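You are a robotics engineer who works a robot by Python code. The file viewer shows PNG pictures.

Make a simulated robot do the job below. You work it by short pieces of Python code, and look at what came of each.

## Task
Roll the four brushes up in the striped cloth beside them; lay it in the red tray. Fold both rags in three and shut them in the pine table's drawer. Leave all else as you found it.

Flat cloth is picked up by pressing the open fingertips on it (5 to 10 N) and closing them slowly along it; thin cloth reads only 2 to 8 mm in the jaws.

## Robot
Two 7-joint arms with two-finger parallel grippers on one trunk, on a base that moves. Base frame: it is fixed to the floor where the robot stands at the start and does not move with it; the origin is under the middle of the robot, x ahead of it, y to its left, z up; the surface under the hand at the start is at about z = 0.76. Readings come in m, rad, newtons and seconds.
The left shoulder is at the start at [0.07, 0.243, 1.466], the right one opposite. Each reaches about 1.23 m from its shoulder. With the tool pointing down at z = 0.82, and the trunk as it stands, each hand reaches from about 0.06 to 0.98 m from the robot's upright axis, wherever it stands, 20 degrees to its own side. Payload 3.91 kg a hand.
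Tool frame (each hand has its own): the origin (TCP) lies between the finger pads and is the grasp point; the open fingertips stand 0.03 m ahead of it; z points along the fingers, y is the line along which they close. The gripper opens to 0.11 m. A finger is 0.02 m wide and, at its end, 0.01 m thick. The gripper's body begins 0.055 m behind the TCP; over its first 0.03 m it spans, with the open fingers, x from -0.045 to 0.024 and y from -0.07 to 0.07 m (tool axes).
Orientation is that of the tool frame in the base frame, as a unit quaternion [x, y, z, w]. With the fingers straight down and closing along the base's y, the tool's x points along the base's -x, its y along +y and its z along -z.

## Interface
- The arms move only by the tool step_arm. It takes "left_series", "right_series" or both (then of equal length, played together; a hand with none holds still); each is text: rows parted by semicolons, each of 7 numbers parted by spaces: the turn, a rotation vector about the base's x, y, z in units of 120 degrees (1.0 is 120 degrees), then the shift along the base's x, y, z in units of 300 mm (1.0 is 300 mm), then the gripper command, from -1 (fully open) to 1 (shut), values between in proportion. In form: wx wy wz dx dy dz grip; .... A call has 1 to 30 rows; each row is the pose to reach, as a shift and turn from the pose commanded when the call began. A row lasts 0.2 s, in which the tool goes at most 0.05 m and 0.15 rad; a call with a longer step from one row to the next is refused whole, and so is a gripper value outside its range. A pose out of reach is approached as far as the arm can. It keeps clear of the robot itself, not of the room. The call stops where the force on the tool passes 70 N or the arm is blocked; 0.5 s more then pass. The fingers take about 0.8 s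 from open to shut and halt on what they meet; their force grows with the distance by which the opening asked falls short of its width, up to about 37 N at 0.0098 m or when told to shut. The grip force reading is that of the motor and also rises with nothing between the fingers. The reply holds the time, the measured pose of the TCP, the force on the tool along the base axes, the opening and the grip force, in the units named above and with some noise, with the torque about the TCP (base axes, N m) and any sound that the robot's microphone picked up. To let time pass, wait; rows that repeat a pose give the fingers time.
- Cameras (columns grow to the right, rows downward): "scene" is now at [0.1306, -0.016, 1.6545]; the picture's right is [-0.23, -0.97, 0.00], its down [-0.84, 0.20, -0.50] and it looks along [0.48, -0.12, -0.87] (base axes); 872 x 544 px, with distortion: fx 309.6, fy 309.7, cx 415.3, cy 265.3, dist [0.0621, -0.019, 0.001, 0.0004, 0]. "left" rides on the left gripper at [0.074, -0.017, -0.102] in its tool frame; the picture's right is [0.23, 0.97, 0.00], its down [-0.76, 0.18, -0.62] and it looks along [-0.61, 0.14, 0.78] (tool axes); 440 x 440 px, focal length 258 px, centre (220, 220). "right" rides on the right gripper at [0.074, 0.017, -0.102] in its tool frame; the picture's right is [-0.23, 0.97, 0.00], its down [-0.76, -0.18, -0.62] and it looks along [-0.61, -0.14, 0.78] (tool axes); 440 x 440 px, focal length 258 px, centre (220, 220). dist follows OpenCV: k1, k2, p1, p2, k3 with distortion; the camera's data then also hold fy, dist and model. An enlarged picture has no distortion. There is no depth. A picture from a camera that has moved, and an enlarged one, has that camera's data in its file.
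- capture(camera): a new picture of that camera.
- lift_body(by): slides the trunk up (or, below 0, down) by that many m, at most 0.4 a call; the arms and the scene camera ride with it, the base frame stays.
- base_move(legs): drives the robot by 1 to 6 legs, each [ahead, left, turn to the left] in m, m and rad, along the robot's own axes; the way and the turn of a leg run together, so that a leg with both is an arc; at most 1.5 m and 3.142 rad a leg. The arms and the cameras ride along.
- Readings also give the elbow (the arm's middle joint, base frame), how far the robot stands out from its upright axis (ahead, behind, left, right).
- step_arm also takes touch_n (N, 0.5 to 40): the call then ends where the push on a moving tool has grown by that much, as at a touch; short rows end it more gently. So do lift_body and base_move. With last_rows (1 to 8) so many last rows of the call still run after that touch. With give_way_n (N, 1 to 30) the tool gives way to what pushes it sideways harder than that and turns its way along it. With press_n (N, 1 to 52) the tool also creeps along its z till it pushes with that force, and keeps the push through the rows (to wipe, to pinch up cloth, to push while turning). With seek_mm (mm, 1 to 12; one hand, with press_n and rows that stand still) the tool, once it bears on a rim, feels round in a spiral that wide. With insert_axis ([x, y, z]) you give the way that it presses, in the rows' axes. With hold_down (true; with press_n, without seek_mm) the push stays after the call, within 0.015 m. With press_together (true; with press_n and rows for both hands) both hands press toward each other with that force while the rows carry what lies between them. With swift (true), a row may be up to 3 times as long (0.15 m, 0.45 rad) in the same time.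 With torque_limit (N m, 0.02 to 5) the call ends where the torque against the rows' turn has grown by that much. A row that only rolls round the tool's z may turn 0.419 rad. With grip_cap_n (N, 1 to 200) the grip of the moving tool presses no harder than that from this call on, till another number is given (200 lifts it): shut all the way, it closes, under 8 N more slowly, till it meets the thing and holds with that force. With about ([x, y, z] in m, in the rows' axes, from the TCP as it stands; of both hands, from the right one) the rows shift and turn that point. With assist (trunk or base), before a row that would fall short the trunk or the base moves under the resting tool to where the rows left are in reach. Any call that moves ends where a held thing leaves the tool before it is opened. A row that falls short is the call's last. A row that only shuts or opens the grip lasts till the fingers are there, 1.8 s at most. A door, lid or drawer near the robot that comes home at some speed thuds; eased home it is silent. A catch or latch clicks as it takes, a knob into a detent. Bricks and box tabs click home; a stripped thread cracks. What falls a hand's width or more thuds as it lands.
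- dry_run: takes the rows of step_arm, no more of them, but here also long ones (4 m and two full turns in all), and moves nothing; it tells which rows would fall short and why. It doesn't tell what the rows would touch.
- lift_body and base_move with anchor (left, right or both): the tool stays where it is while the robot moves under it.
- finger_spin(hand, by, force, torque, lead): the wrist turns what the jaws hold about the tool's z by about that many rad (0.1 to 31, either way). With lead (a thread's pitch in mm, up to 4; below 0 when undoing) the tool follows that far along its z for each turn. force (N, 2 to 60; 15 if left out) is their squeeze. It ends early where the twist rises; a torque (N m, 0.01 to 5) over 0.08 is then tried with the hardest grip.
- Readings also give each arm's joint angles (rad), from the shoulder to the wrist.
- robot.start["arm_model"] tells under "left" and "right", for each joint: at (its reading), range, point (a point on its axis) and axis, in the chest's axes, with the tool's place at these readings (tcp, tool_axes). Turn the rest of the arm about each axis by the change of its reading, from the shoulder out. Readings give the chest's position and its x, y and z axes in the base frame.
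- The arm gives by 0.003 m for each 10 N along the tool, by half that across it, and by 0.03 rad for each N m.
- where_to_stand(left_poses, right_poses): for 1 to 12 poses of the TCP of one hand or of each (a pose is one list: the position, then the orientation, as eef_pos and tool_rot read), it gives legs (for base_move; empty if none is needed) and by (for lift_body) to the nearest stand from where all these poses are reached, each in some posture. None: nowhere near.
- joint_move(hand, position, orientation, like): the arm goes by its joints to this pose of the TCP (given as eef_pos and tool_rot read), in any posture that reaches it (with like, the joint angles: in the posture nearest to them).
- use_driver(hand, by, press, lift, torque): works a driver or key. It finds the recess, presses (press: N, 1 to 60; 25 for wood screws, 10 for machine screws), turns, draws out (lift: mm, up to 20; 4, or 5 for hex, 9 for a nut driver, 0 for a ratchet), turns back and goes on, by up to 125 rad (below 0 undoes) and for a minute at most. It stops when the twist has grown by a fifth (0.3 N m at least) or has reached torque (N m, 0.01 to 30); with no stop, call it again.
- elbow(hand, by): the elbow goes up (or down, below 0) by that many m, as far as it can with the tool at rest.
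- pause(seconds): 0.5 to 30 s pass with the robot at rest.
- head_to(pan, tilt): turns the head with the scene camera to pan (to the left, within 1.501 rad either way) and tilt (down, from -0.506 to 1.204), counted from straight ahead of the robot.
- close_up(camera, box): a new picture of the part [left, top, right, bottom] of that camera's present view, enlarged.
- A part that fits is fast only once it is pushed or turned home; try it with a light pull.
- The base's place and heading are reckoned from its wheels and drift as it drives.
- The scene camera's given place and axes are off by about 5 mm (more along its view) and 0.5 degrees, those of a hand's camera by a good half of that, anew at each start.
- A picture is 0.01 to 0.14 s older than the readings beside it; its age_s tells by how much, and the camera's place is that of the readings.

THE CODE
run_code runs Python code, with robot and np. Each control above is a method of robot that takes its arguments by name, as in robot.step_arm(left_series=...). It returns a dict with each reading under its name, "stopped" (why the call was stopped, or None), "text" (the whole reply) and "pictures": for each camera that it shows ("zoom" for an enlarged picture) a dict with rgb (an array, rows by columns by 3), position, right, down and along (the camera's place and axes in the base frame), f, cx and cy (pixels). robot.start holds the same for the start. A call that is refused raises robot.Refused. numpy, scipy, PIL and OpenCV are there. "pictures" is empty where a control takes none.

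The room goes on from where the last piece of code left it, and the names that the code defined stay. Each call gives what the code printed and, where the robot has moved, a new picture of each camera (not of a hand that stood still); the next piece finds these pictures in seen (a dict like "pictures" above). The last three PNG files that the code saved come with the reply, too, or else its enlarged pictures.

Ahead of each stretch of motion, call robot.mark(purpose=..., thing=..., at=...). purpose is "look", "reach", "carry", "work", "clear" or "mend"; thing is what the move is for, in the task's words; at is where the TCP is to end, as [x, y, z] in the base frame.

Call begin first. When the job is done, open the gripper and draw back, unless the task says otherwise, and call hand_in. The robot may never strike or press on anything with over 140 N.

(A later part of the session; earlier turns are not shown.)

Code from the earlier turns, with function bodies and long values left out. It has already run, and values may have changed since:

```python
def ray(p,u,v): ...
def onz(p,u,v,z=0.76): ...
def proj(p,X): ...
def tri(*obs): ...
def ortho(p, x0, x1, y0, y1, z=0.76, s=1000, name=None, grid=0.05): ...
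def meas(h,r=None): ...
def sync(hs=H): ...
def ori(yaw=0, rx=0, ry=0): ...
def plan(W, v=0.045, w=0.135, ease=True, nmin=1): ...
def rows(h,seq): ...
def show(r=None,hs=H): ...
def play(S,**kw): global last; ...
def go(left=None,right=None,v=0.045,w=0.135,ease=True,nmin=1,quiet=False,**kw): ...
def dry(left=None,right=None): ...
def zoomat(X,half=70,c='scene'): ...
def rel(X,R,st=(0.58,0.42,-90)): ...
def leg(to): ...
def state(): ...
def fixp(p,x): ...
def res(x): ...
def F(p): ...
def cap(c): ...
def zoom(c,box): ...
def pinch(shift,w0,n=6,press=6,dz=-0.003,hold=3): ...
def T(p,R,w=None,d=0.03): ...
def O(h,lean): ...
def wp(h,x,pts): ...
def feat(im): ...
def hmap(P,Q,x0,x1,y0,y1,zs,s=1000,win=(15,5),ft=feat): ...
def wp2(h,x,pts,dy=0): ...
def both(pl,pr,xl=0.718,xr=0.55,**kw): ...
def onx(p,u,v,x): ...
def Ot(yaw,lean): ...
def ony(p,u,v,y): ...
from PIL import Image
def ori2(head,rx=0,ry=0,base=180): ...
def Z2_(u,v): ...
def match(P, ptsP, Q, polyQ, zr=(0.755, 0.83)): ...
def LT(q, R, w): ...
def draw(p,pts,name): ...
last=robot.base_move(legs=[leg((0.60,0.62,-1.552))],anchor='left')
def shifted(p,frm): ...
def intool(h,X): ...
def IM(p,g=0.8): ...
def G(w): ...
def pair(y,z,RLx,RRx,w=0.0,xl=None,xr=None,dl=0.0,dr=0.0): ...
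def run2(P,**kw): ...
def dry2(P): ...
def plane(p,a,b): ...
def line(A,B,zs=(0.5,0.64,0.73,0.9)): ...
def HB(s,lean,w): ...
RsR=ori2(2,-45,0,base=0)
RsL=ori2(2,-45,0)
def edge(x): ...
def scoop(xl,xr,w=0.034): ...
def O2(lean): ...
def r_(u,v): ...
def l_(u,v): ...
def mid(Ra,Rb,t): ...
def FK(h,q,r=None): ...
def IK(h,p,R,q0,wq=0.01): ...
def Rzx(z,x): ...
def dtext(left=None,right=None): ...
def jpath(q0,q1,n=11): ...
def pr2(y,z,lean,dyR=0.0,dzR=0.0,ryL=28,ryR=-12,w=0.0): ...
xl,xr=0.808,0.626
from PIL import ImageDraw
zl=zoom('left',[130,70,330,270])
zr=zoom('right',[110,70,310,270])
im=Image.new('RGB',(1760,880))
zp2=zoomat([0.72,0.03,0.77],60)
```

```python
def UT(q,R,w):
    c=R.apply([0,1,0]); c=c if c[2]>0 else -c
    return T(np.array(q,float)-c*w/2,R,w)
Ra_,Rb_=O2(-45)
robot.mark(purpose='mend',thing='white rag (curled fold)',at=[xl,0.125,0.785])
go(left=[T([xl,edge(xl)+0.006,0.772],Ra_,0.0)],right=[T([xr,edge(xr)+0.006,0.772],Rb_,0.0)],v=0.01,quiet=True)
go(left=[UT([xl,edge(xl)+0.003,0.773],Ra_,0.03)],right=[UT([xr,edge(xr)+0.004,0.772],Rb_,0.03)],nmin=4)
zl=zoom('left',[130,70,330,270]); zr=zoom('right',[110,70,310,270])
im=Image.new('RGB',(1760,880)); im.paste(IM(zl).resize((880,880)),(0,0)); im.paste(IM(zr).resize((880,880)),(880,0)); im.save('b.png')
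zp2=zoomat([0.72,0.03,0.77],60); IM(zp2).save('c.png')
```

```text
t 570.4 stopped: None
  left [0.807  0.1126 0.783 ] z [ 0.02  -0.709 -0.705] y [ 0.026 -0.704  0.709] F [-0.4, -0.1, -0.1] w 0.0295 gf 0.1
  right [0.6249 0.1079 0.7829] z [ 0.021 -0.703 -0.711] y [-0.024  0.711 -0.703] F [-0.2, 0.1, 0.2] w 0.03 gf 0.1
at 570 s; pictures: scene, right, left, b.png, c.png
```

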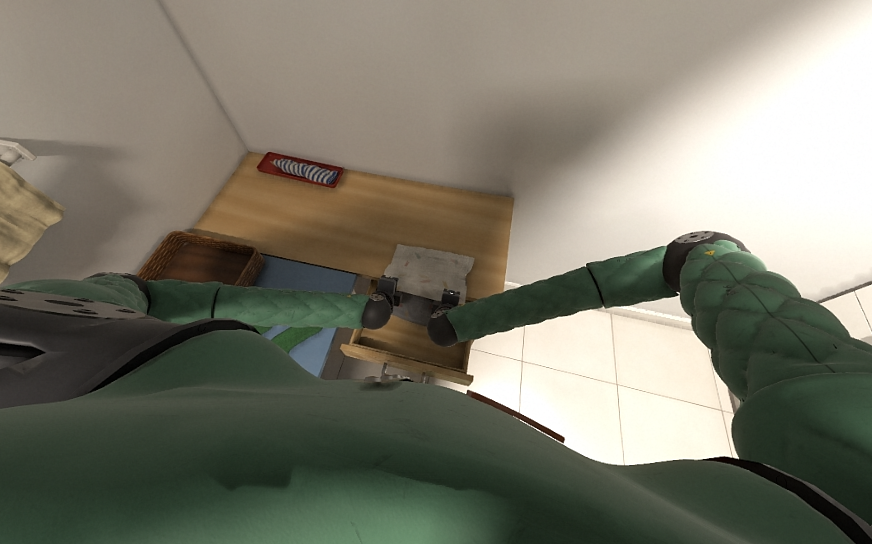

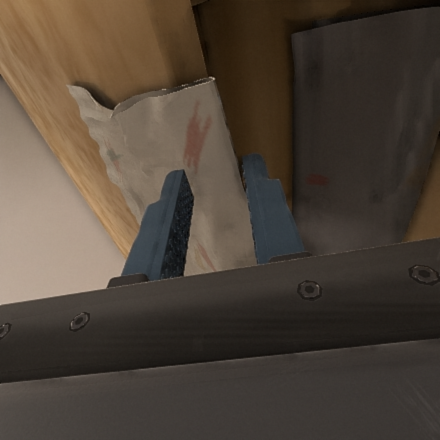

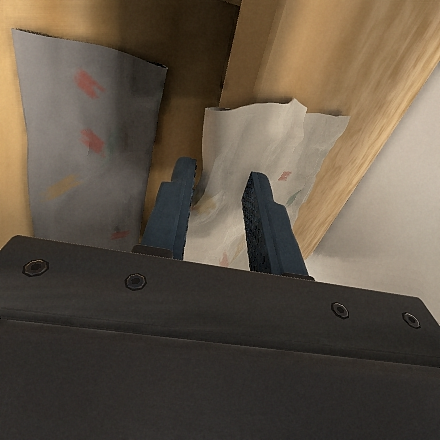

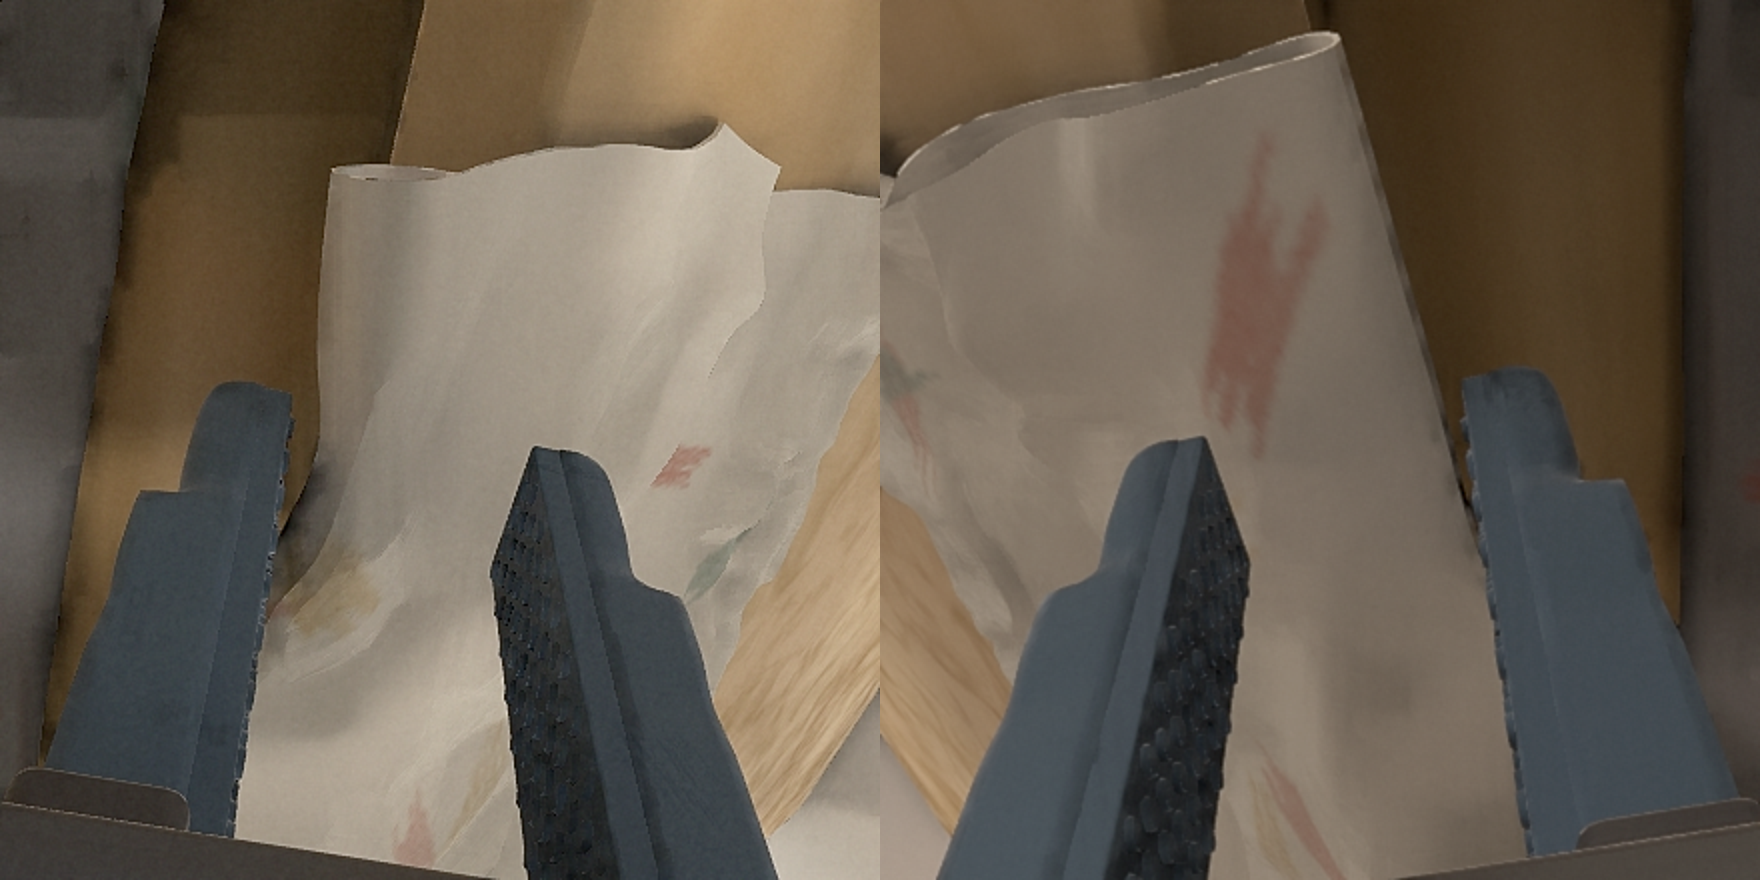

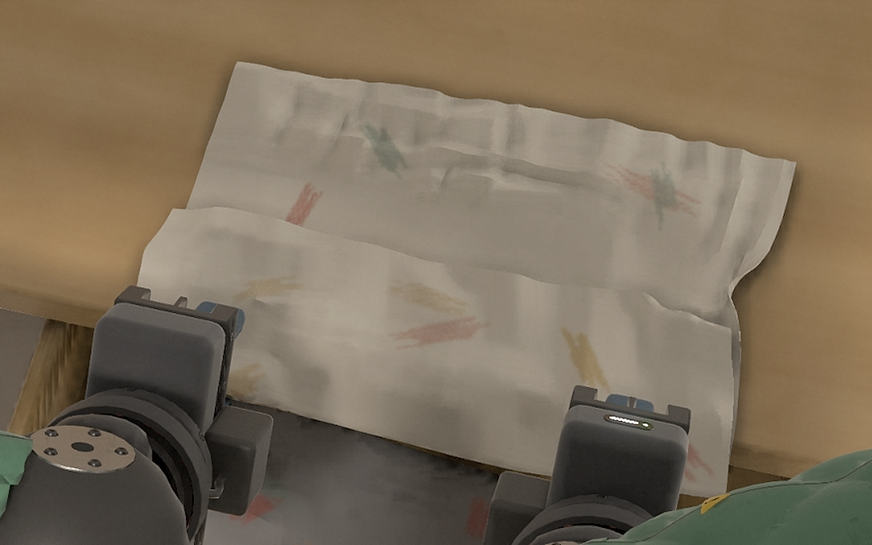

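```python
print('L',onx(zl,331/2,170/2,0.849).round(4),onx(zl,320/2,440/2,0.818).round(4))
print('R',onx(zr,(1338-880)/2,35/2,0.576).round(4),tri((zr,(1338-880)/2,35/2),(zp2,727,495)),onx(zr,(1450-880)/2,430/2,0.615).round(4))
print('mid',[onz(zp2,400,436,z).round(4) for z in (0.75,0.755,0.76)])
for lean in (-60,-68):
    A,B=O2(lean); w=0.03
    dry(left=[LT([xl,edge(xl)+0.036,0.742],A,w),LT([xl,edge(xl)+0.004,0.745],A,w),LT([xl,edge(xl)+0.004,0.757],A,w)],right=[LT([xr,edge(xr)+0.036,0.742],B,w),LT([xr,edge(xr)+0.004,0.745],B,w),LT([xr,edge(xr)+0.004,0.757],B,w)])
    for h,R_,x in (('left',A,xl),('right',B,xr)):
        p=LT([x,edge(x)+0.036,0.742],R_,w)[0]
        q,e=IK(h,p,R_,last[h+'_joint angles']); pts=FK(h,q)[2]
        print(h,lean,'wrist',pts[5].round(3),'elbow',pts[3].round(3),'body low',min([ (p+R_.apply([a,b,c])).round(3).tolist() for a in (-0.045,0.024) for b in (-0.07,0.07) for c in (-0.055,-0.085)],key=lambda t:t[2]))
```

```text
L [0.849  0.1176 0.7626] [0.818  0.1093 0.7618]
R [0.576  0.081  0.7448] (array([0.5752, 0.0915, 0.7531]), [0.0018501727839443894, 0.0018501727839443805]) [0.615  0.1026 0.7591]
mid [array([0.7206, 0.1015, 0.75  ]), array([0.7201, 0.1036, 0.755 ]), array([0.7196, 0.1058, 0.76  ])]
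4 rows: every row is in reach
left -60 wrist [0.802 0.297 0.865] elbow [1.222 0.452 1.089] body low [0.759, 0.213, 0.737]
right -60 wrist [0.62  0.29  0.865] elbow [0.243 0.12  1.147] body low [0.667, 0.21, 0.737]
7 rows: every row is in reach
left -68 wrist [0.801 0.312 0.838] elbow [1.215 0.455 1.081] body low [0.76, 0.212, 0.723]
right -68 wrist [0.619 0.306 0.838] elbow [0.258 0.125 1.135] body low [0.668, 0.208, 0.723]
at 570 s; pictures: scene
```

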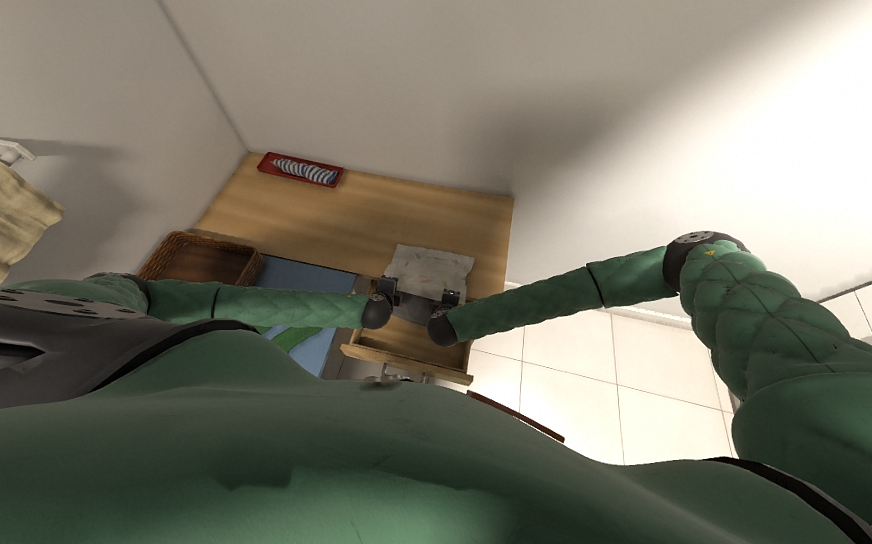

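```python
A,B=O2(-66); A1,B1=O2(-56); w=0.034
robot.mark(purpose='reach',thing='white rag (fold)',at=[float(x) for x in T([xl,edge(xl)+0.009,0.758],A)[0]])
go(left=[LT([xl,edge(xl)+0.021,0.741],A1,w),LT([xl,edge(xl)+0.009,0.743],A,w),LT([xl,edge(xl)+0.009,0.751],A,w)],
   right=[LT([xr,edge(xr)+0.020,0.741],B1,w),LT([xr,edge(xr)+0.007,0.743],B,w),LT([xr,edge(xr)+0.007,0.751],B,w)],v=0.012,w=0.08,touch_n=5)
zl=zoom('left',[130,70,330,270]); zr=zoom('right',[110,70,310,270])
im=Image.new('RGB',(1760,880)); im.paste(IM(zl).resize((880,880)),(0,0)); im.paste(IM(zr).resize((880,880)),(880,0)); im.save('b.png')
zp2=zoomat([0.72,0.03,0.77],60); IM(zp2).save('c.png'); state()
```

```text
t 572.4 stopped: None
  left [0.8071 0.1079 0.7779] z [ 0.029 -0.913 -0.408] y [ 0.012 -0.408  0.913] F [-0.5, -0.2, -0.5] w 0.0335 gf 0.1
  right [0.6254 0.0988 0.7791] z [ 0.031 -0.911 -0.412] y [-0.015  0.412 -0.911] F [0.0, 0.5, -0.1] w 0.034 gf 0.0
  robot x, y, heading [0.5973, 0.6091, -1.553]
  left_elbow [1.2151, 0.452, 1.084]
  right_elbow [0.207, 0.152, 1.117]
  stands out [0.56, 0.27, 0.7, 0.48]
  trunk travel left (down, up) [-0.91, 0.03]
at 572 s; pictures: scene, right, left, b.png, c.png
```

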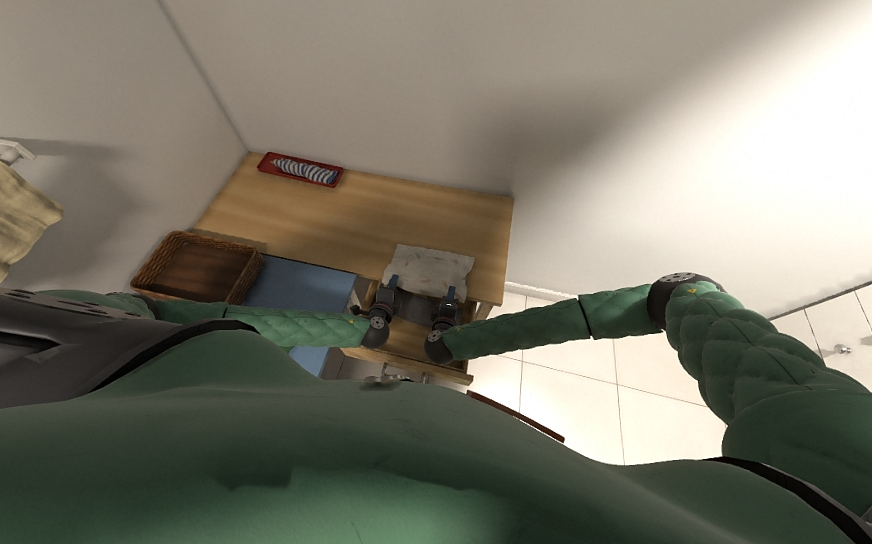

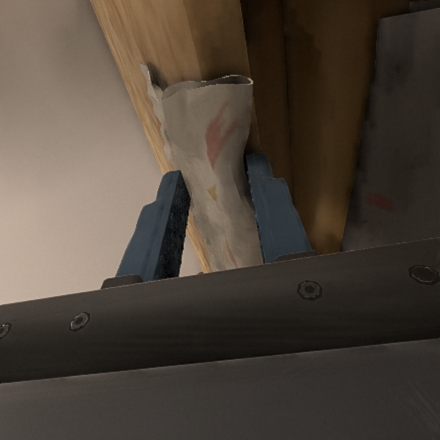

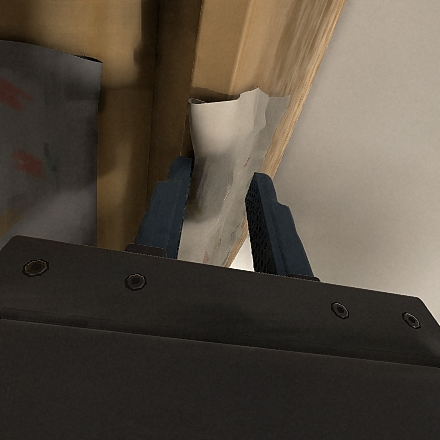

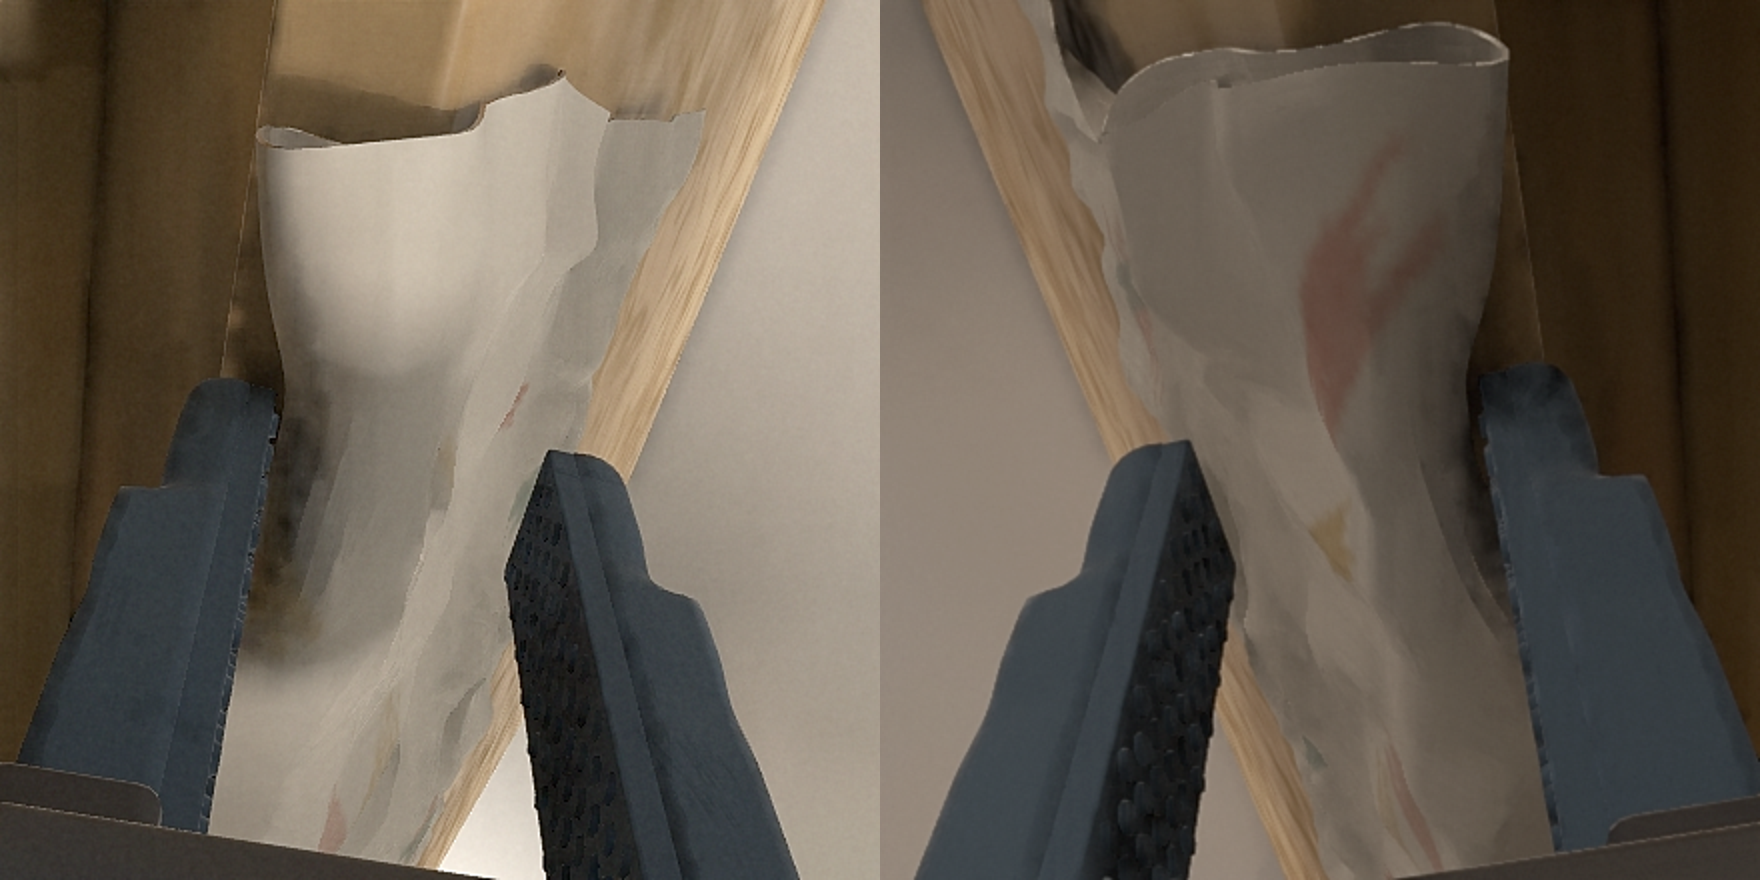

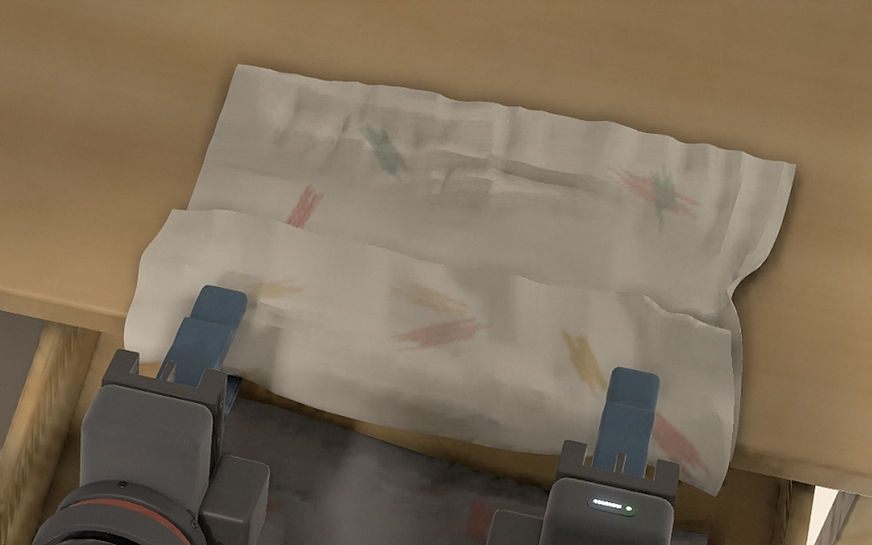

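```python
w2=0.056
robot.mark(purpose='mend',thing='white rag (fold bunched on the pads)',at=[float(x) for x in T([xl,edge(xl)+0.011,0.758],A)[0]])
go(left=[LT([xl,edge(xl)+0.014,0.741],A,0.046),LT([xl,edge(xl)+0.012,0.728],A,w2)],
   right=[LT([xr,edge(xr)+0.012,0.741],B,0.046),LT([xr,edge(xr)+0.010,0.728],B,w2)],v=0.008,touch_n=5)
zl=zoom('left',[100,60,330,290]); zr=zoom('right',[110,60,340,290])
im=Image.new('RGB',(1760,880)); im.paste(IM(zl).resize((880,880)),(0,0)); im.paste(IM(zr).resize((880,880)),(880,0)); im.save('b.png')
zp2=zoomat([0.72,0.03,0.77],60); IM(zp2).resize((1744,1090)).save('c.png'); state()
```

```text
t 573.4 stopped: None
  left [0.807  0.1063 0.7652] z [ 0.029 -0.911 -0.411] y [ 0.012 -0.41   0.912] F [-0.2, -0.2, -0.3] w 0.0558 gf 0.1
  right [0.6256 0.0978 0.7665] z [ 0.031 -0.911 -0.412] y [-0.015  0.412 -0.911] F [-0.1, 0.1, 0.1] w 0.056 gf 0.0
  robot x, y, heading [0.5973, 0.6091, -1.553]
  left_elbow [1.21, 0.453, 1.079]
  right_elbow [0.21, 0.156, 1.111]
  stands out [0.56, 0.27, 0.7, 0.48]
  trunk travel left (down, up) [-0.91, 0.03]
at 573 s; pictures: scene, right, left, b.png, c.png
```

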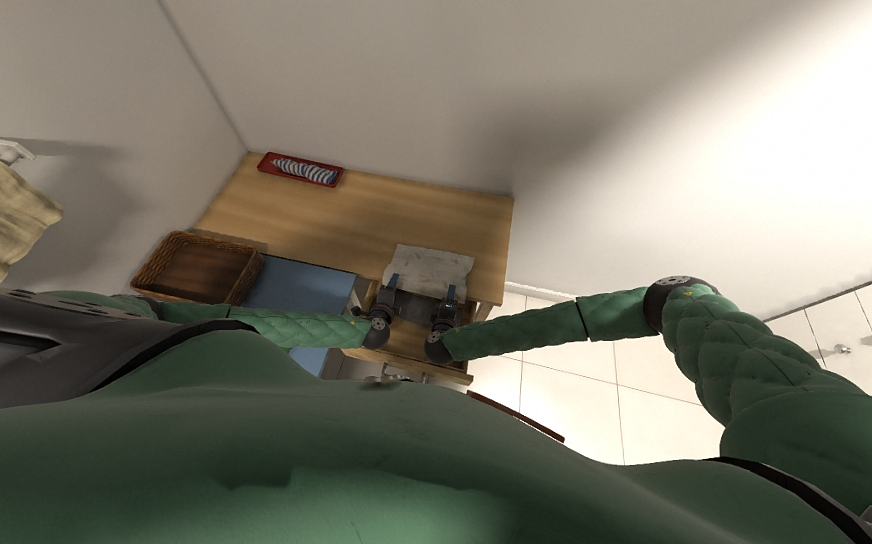

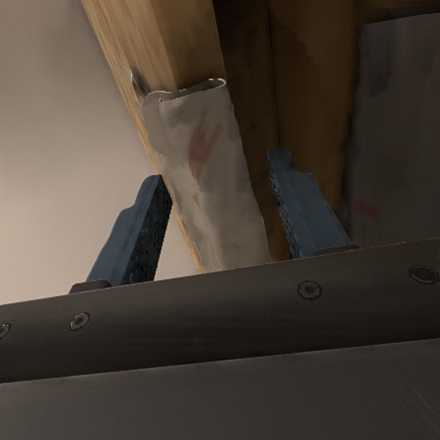

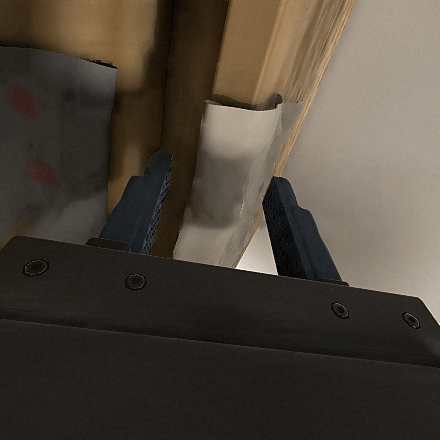

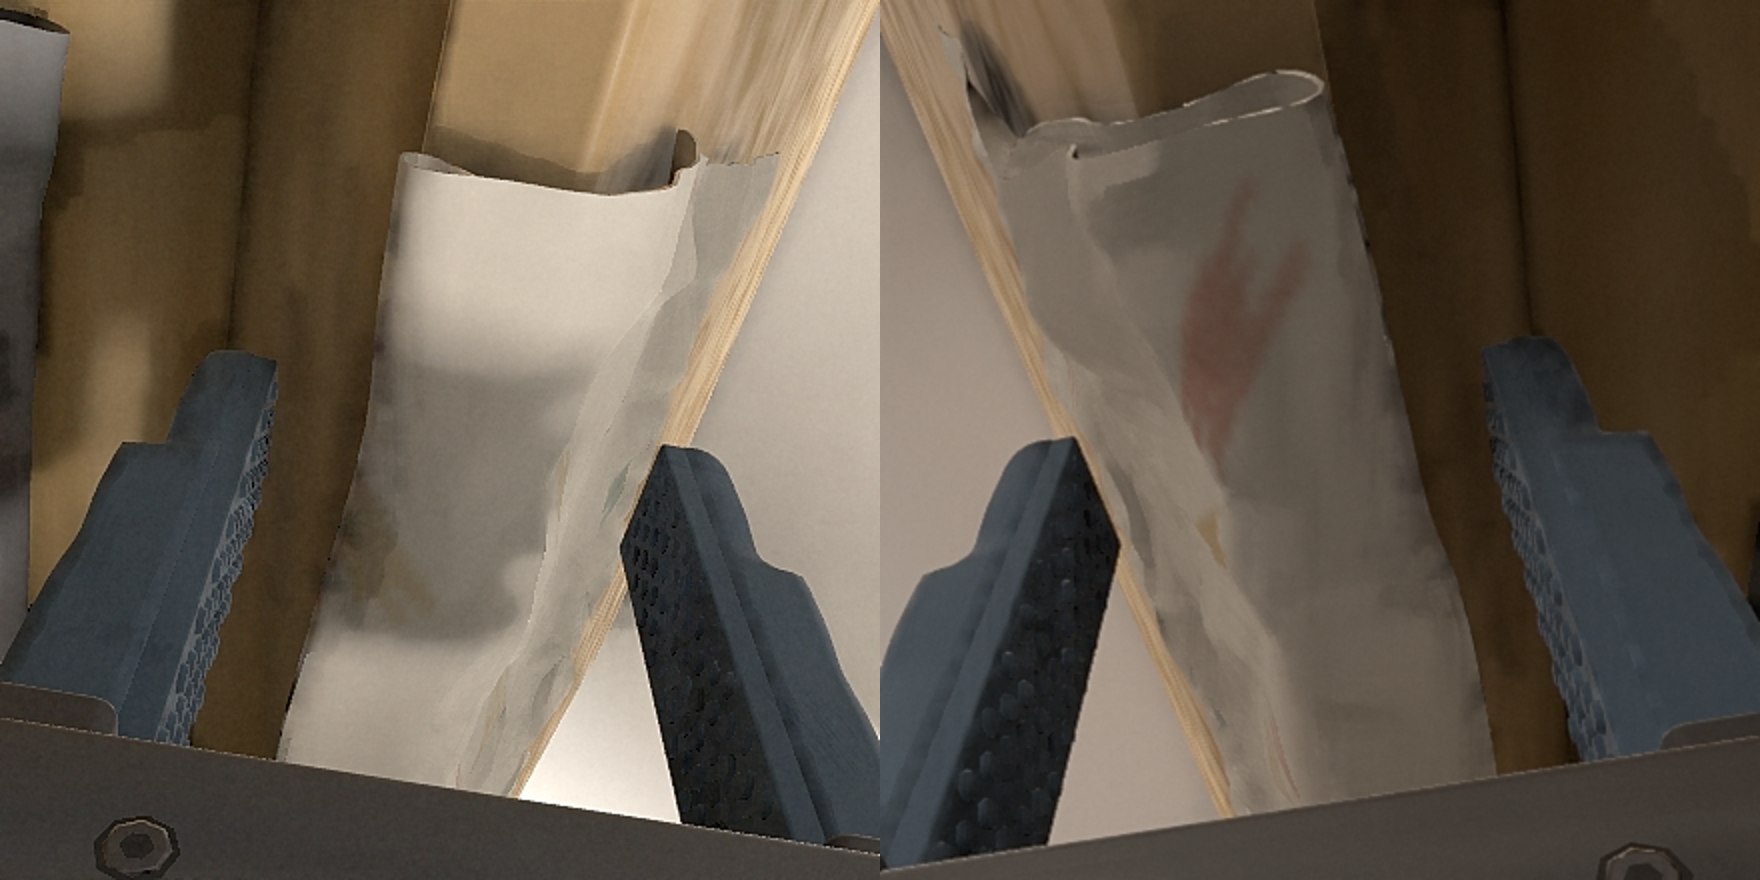

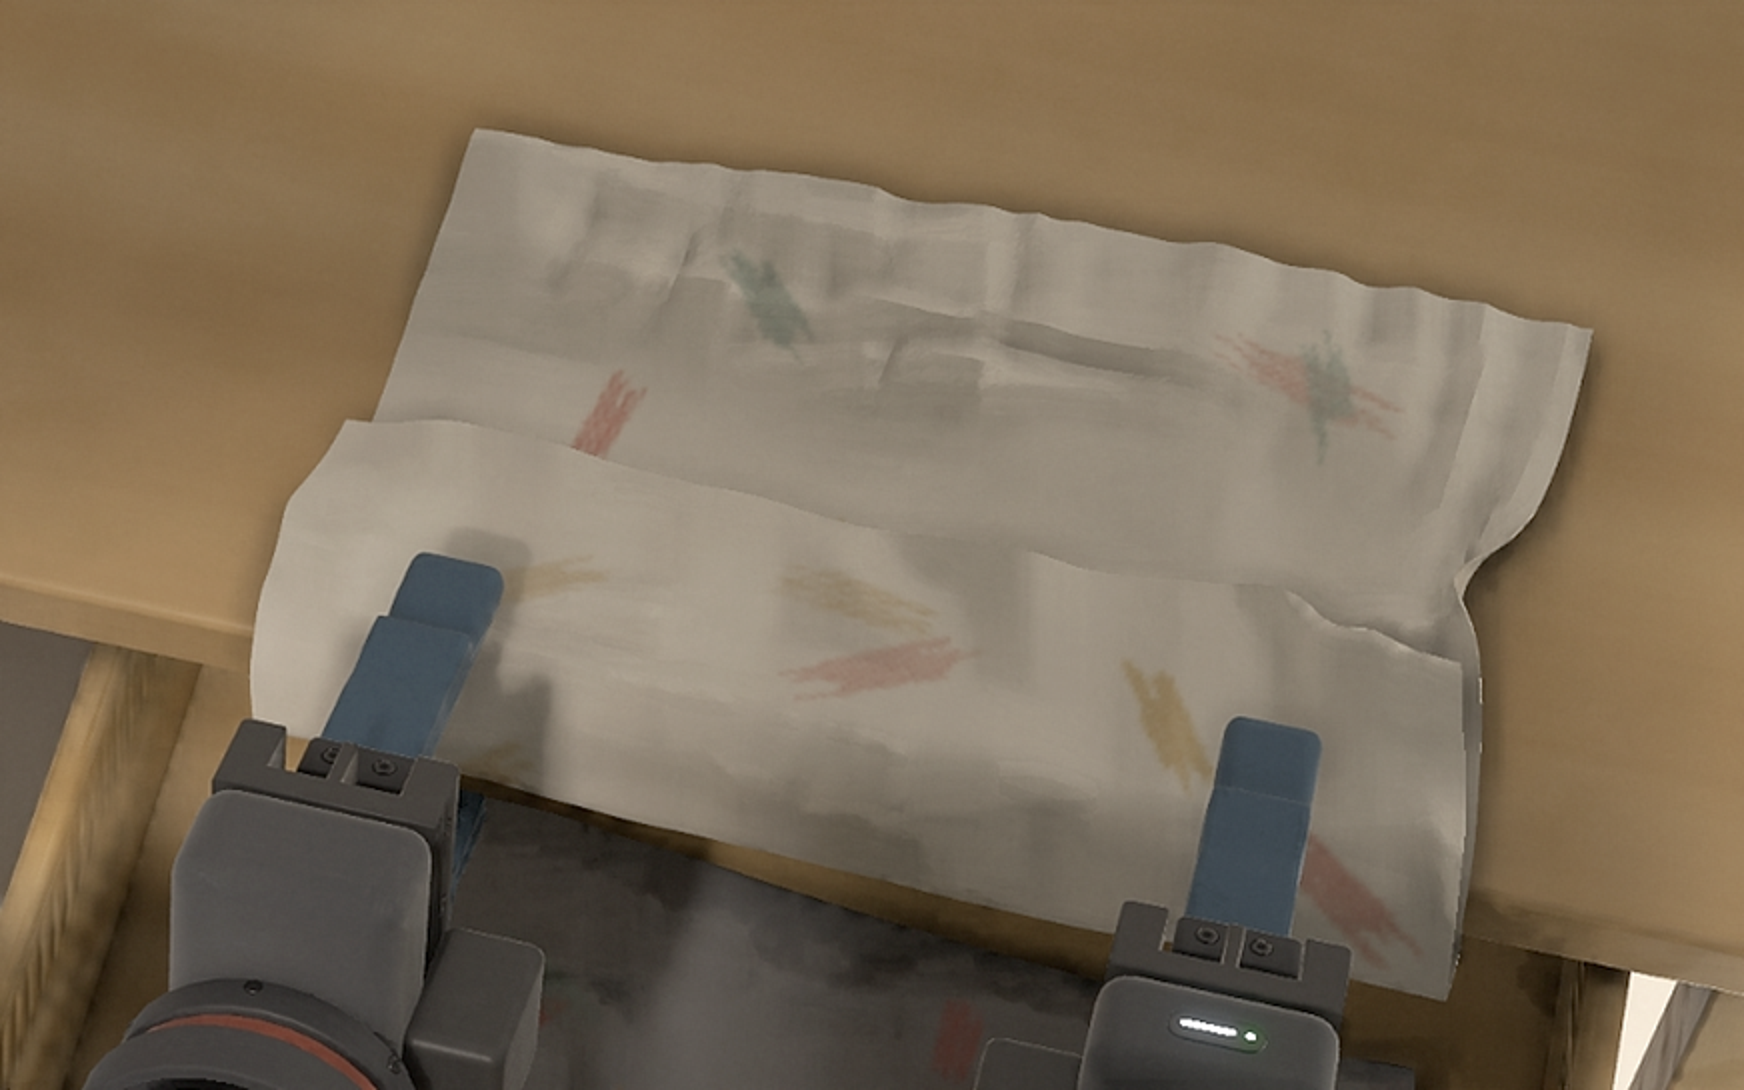

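```python
polyL=np.array([(402,155),(385,270),(368,420),(345,520),(315,610),(290,700),(278,760)])/2
polyR=np.array([(1325,85),(1365,250),(1410,430),(1450,560),(1478,670),(1495,775)]); polyR=(polyR-[880,0])/2
print('left'); match(zp2,[(255/2,722/2),(300/2,738/2),(470/2,778/2),(540/2,795/2)],zl,polyL,(0.72,0.78))
print('right'); match(zp2,[(1447/2,999/2),(1360/2,978/2),(1120/2,932/2),(1050/2,918/2)],zr,polyR,(0.72,0.78))
print(edge(xl),edge(xr))
```

```text
left
(127.5, 361.0) [0.8507 0.0927 0.7398] 6.9
(150.0, 369.0) [0.8396 0.0939 0.7398] 0.1
(235.0, 389.0) [0.7992 0.0941 0.7416] 0.4
(270.0, 397.5) [0.7831 0.0932 0.7398] 0.4
right
(723.5, 499.5) [0.5775 0.0916 0.7476] 0.5
(680.0, 489.0) [0.5967 0.0911 0.7461] 0.8
(560.0, 466.0) [0.6498 0.092  0.741 ] 0.4
(525.0, 459.0) [0.6655 0.0924 0.7401] 0.2
0.077905 0.07153499999999999
at 573 s; pictures: none, as the robot has not moved
```

```python
robot.mark(purpose='reach',thing='white rag (fold)',at=[float(x) for x in T([xl,edge(xl)+0.012,0.758],A)[0]])
go(left=[LT([xl,edge(xl)+0.002,0.729],A,w2),LT([xl,edge(xl)+0.007,0.739],A,0.046),LT([xl,edge(xl)+0.012,0.753],A,0.03)],
   right=[LT([xr,edge(xr)+0.003,0.728],B,w2),LT([xr,edge(xr)+0.007,0.738],B,0.046),LT([xr,edge(xr)+0.011,0.752],B,0.03)],v=0.007,touch_n=5)
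zl=zoom('left',[100,60,330,290]); zr=zoom('right',[110,60,340,290])
im=Image.new('RGB',(1760,880)); im.paste(IM(zl).resize((880,880)),(0,0)); im.paste(IM(zr).resize((880,880)),(880,0)); im.save('b.png')
zp2=zoomat([0.72,0.03,0.77],60); IM(zp2).resize((1744,1090)).save('c.png')
```

```text
t 575.2 stopped: None
  left [0.8071 0.1116 0.7783] z [ 0.026 -0.912 -0.41 ] y [ 0.014 -0.409  0.912] F [-0.6, -0.3, -0.4] w 0.0297 gf 0.0
  right [0.6256 0.104  0.7783] z [ 0.029 -0.911 -0.412] y [-0.019  0.412 -0.911] F [-0.2, 0.0, 0.0] w 0.03 gf 0.1
at 575 s; pictures: scene, right, left, b.png, c.png
```

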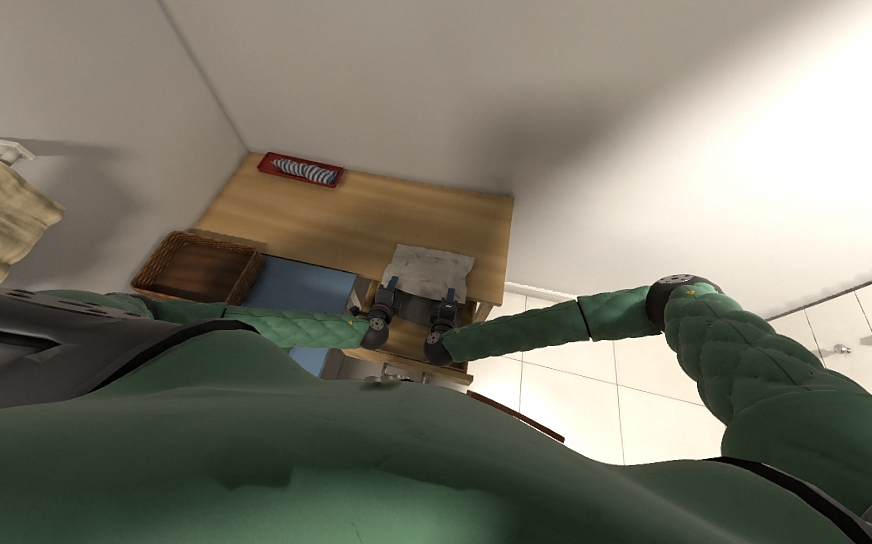

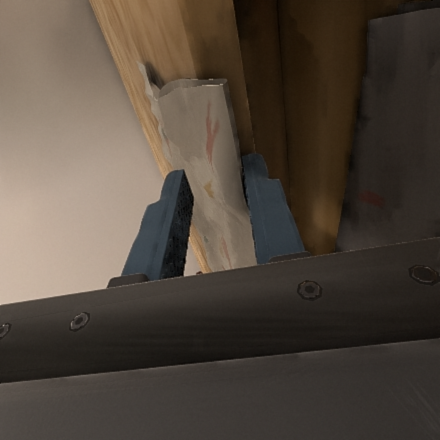

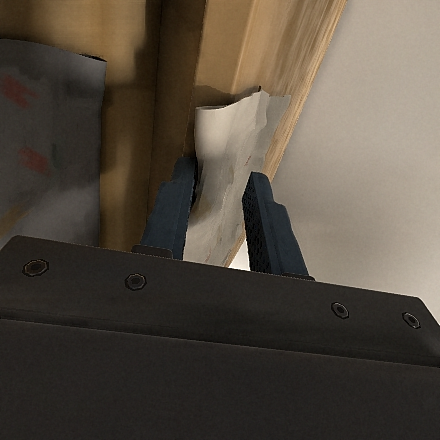

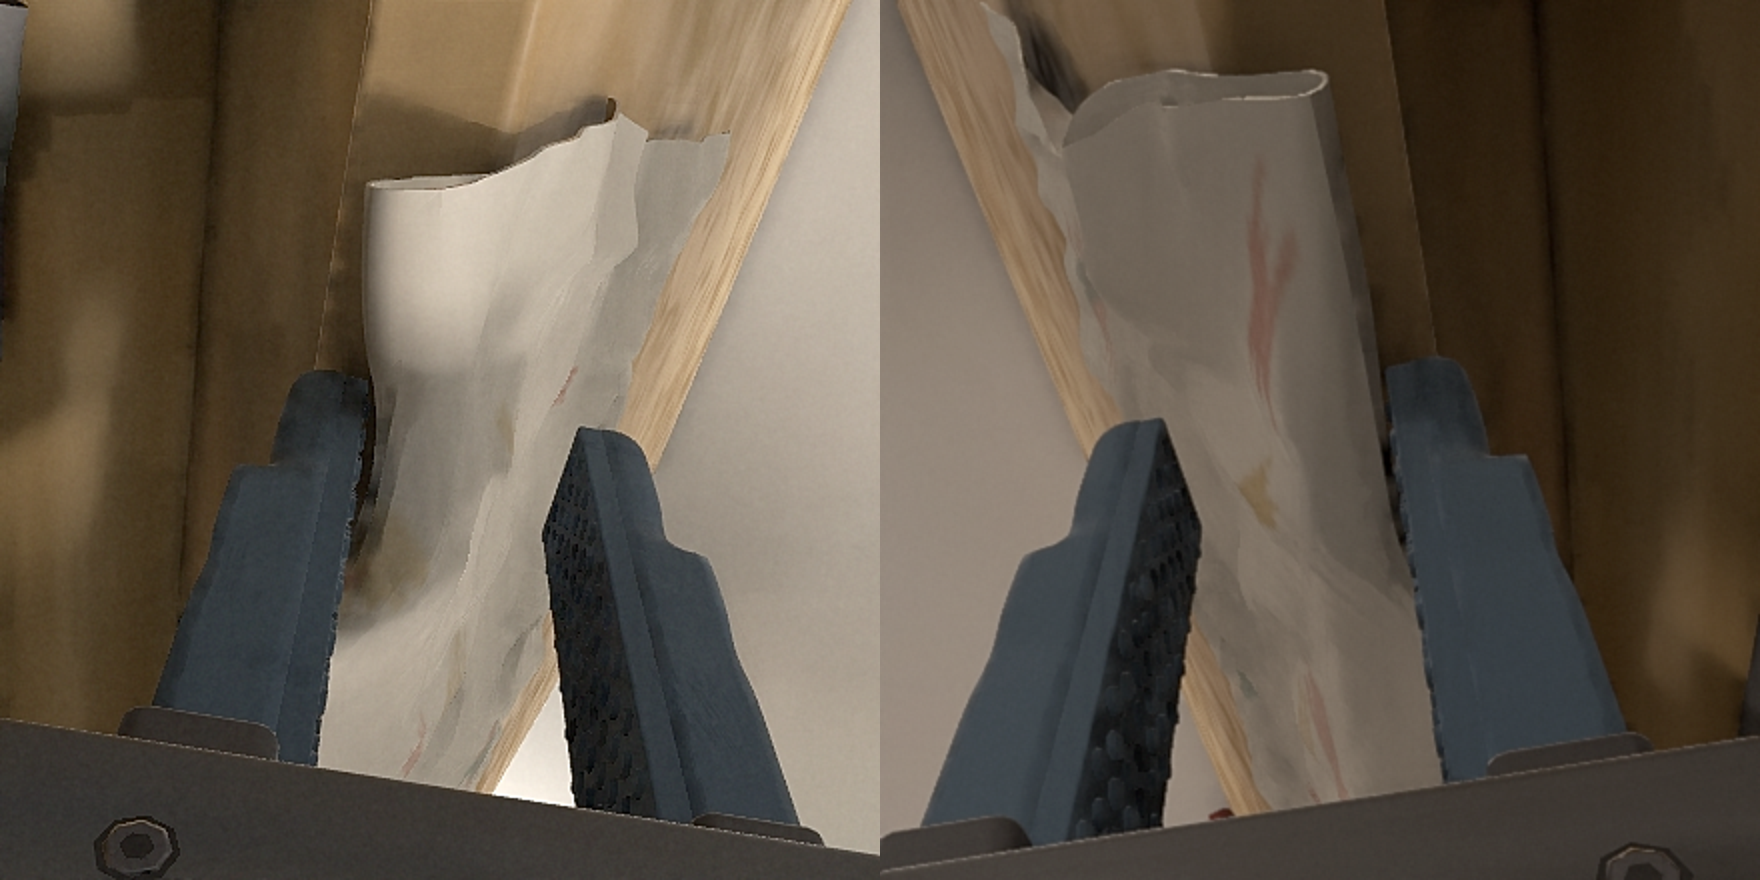

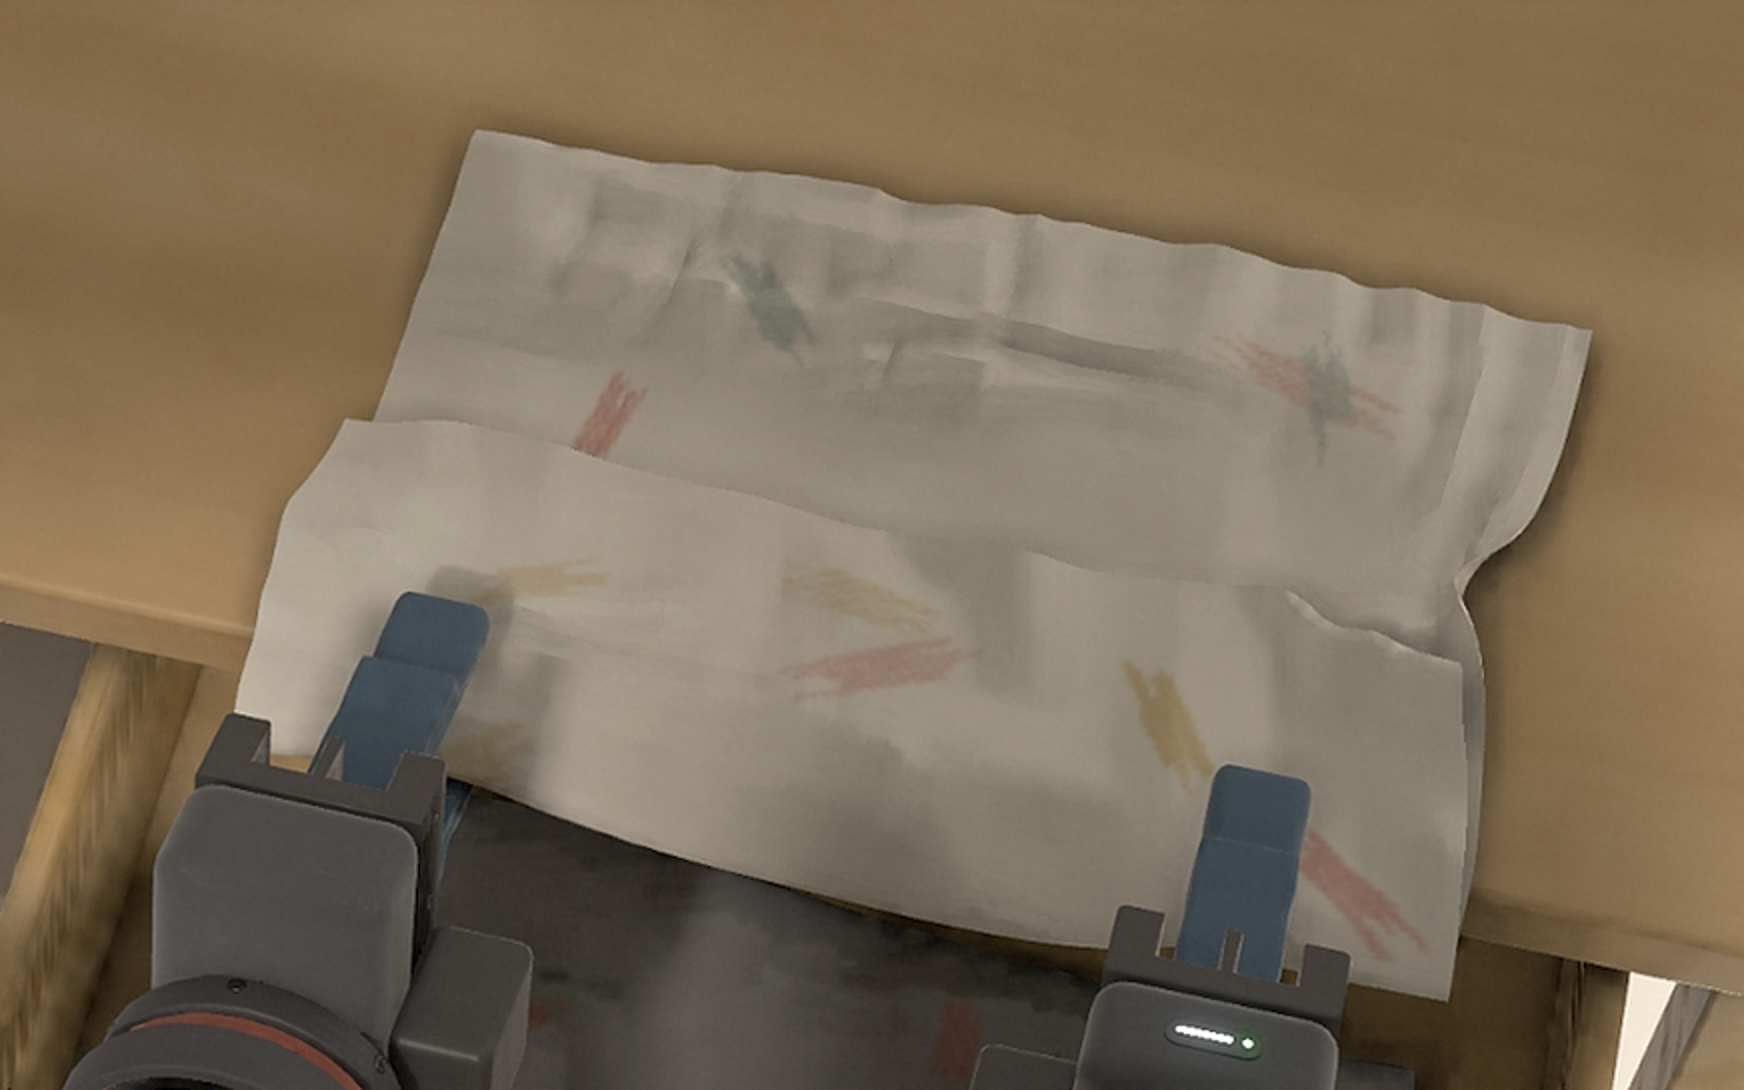

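```python
go(left=[LT([xl,edge(xl)+0.012,0.757],A,0.016),T([xl,edge(xl)+0.011,0.761],A,0.0)],right=[LT([xr,edge(xr)+0.011,0.756],B,0.016),T([xr,edge(xr)+0.010,0.760],B,0.0)],nmin=6)
zl=zoom('left',[130,70,330,270]); zr=zoom('right',[110,70,310,270])
im=Image.new('RGB',(1760,880)); im.paste(IM(zl).resize((880,880)),(0,0)); im.paste(IM(zr).resize((880,880)),(880,0)); im.save('b.png')
zp2=zoomat([0.72,0.03,0.77],60); IM(zp2).save('c.png')
```

```text
t 581.4 stopped: None
  left [0.8072 0.1166 0.7729] z [ 0.025 -0.913 -0.407] y [ 0.017 -0.406  0.914] F [-0.5, -0.5, 0.7] w 0.0037 gf 9.2
  right [0.6254 0.1089 0.7726] z [ 0.031 -0.911 -0.411] y [-0.015  0.41  -0.912] F [-0.2, -0.1, 1.4] w 0.0022 gf 36.7
at 581 s; pictures: scene, right, left, b.png, c.png
```

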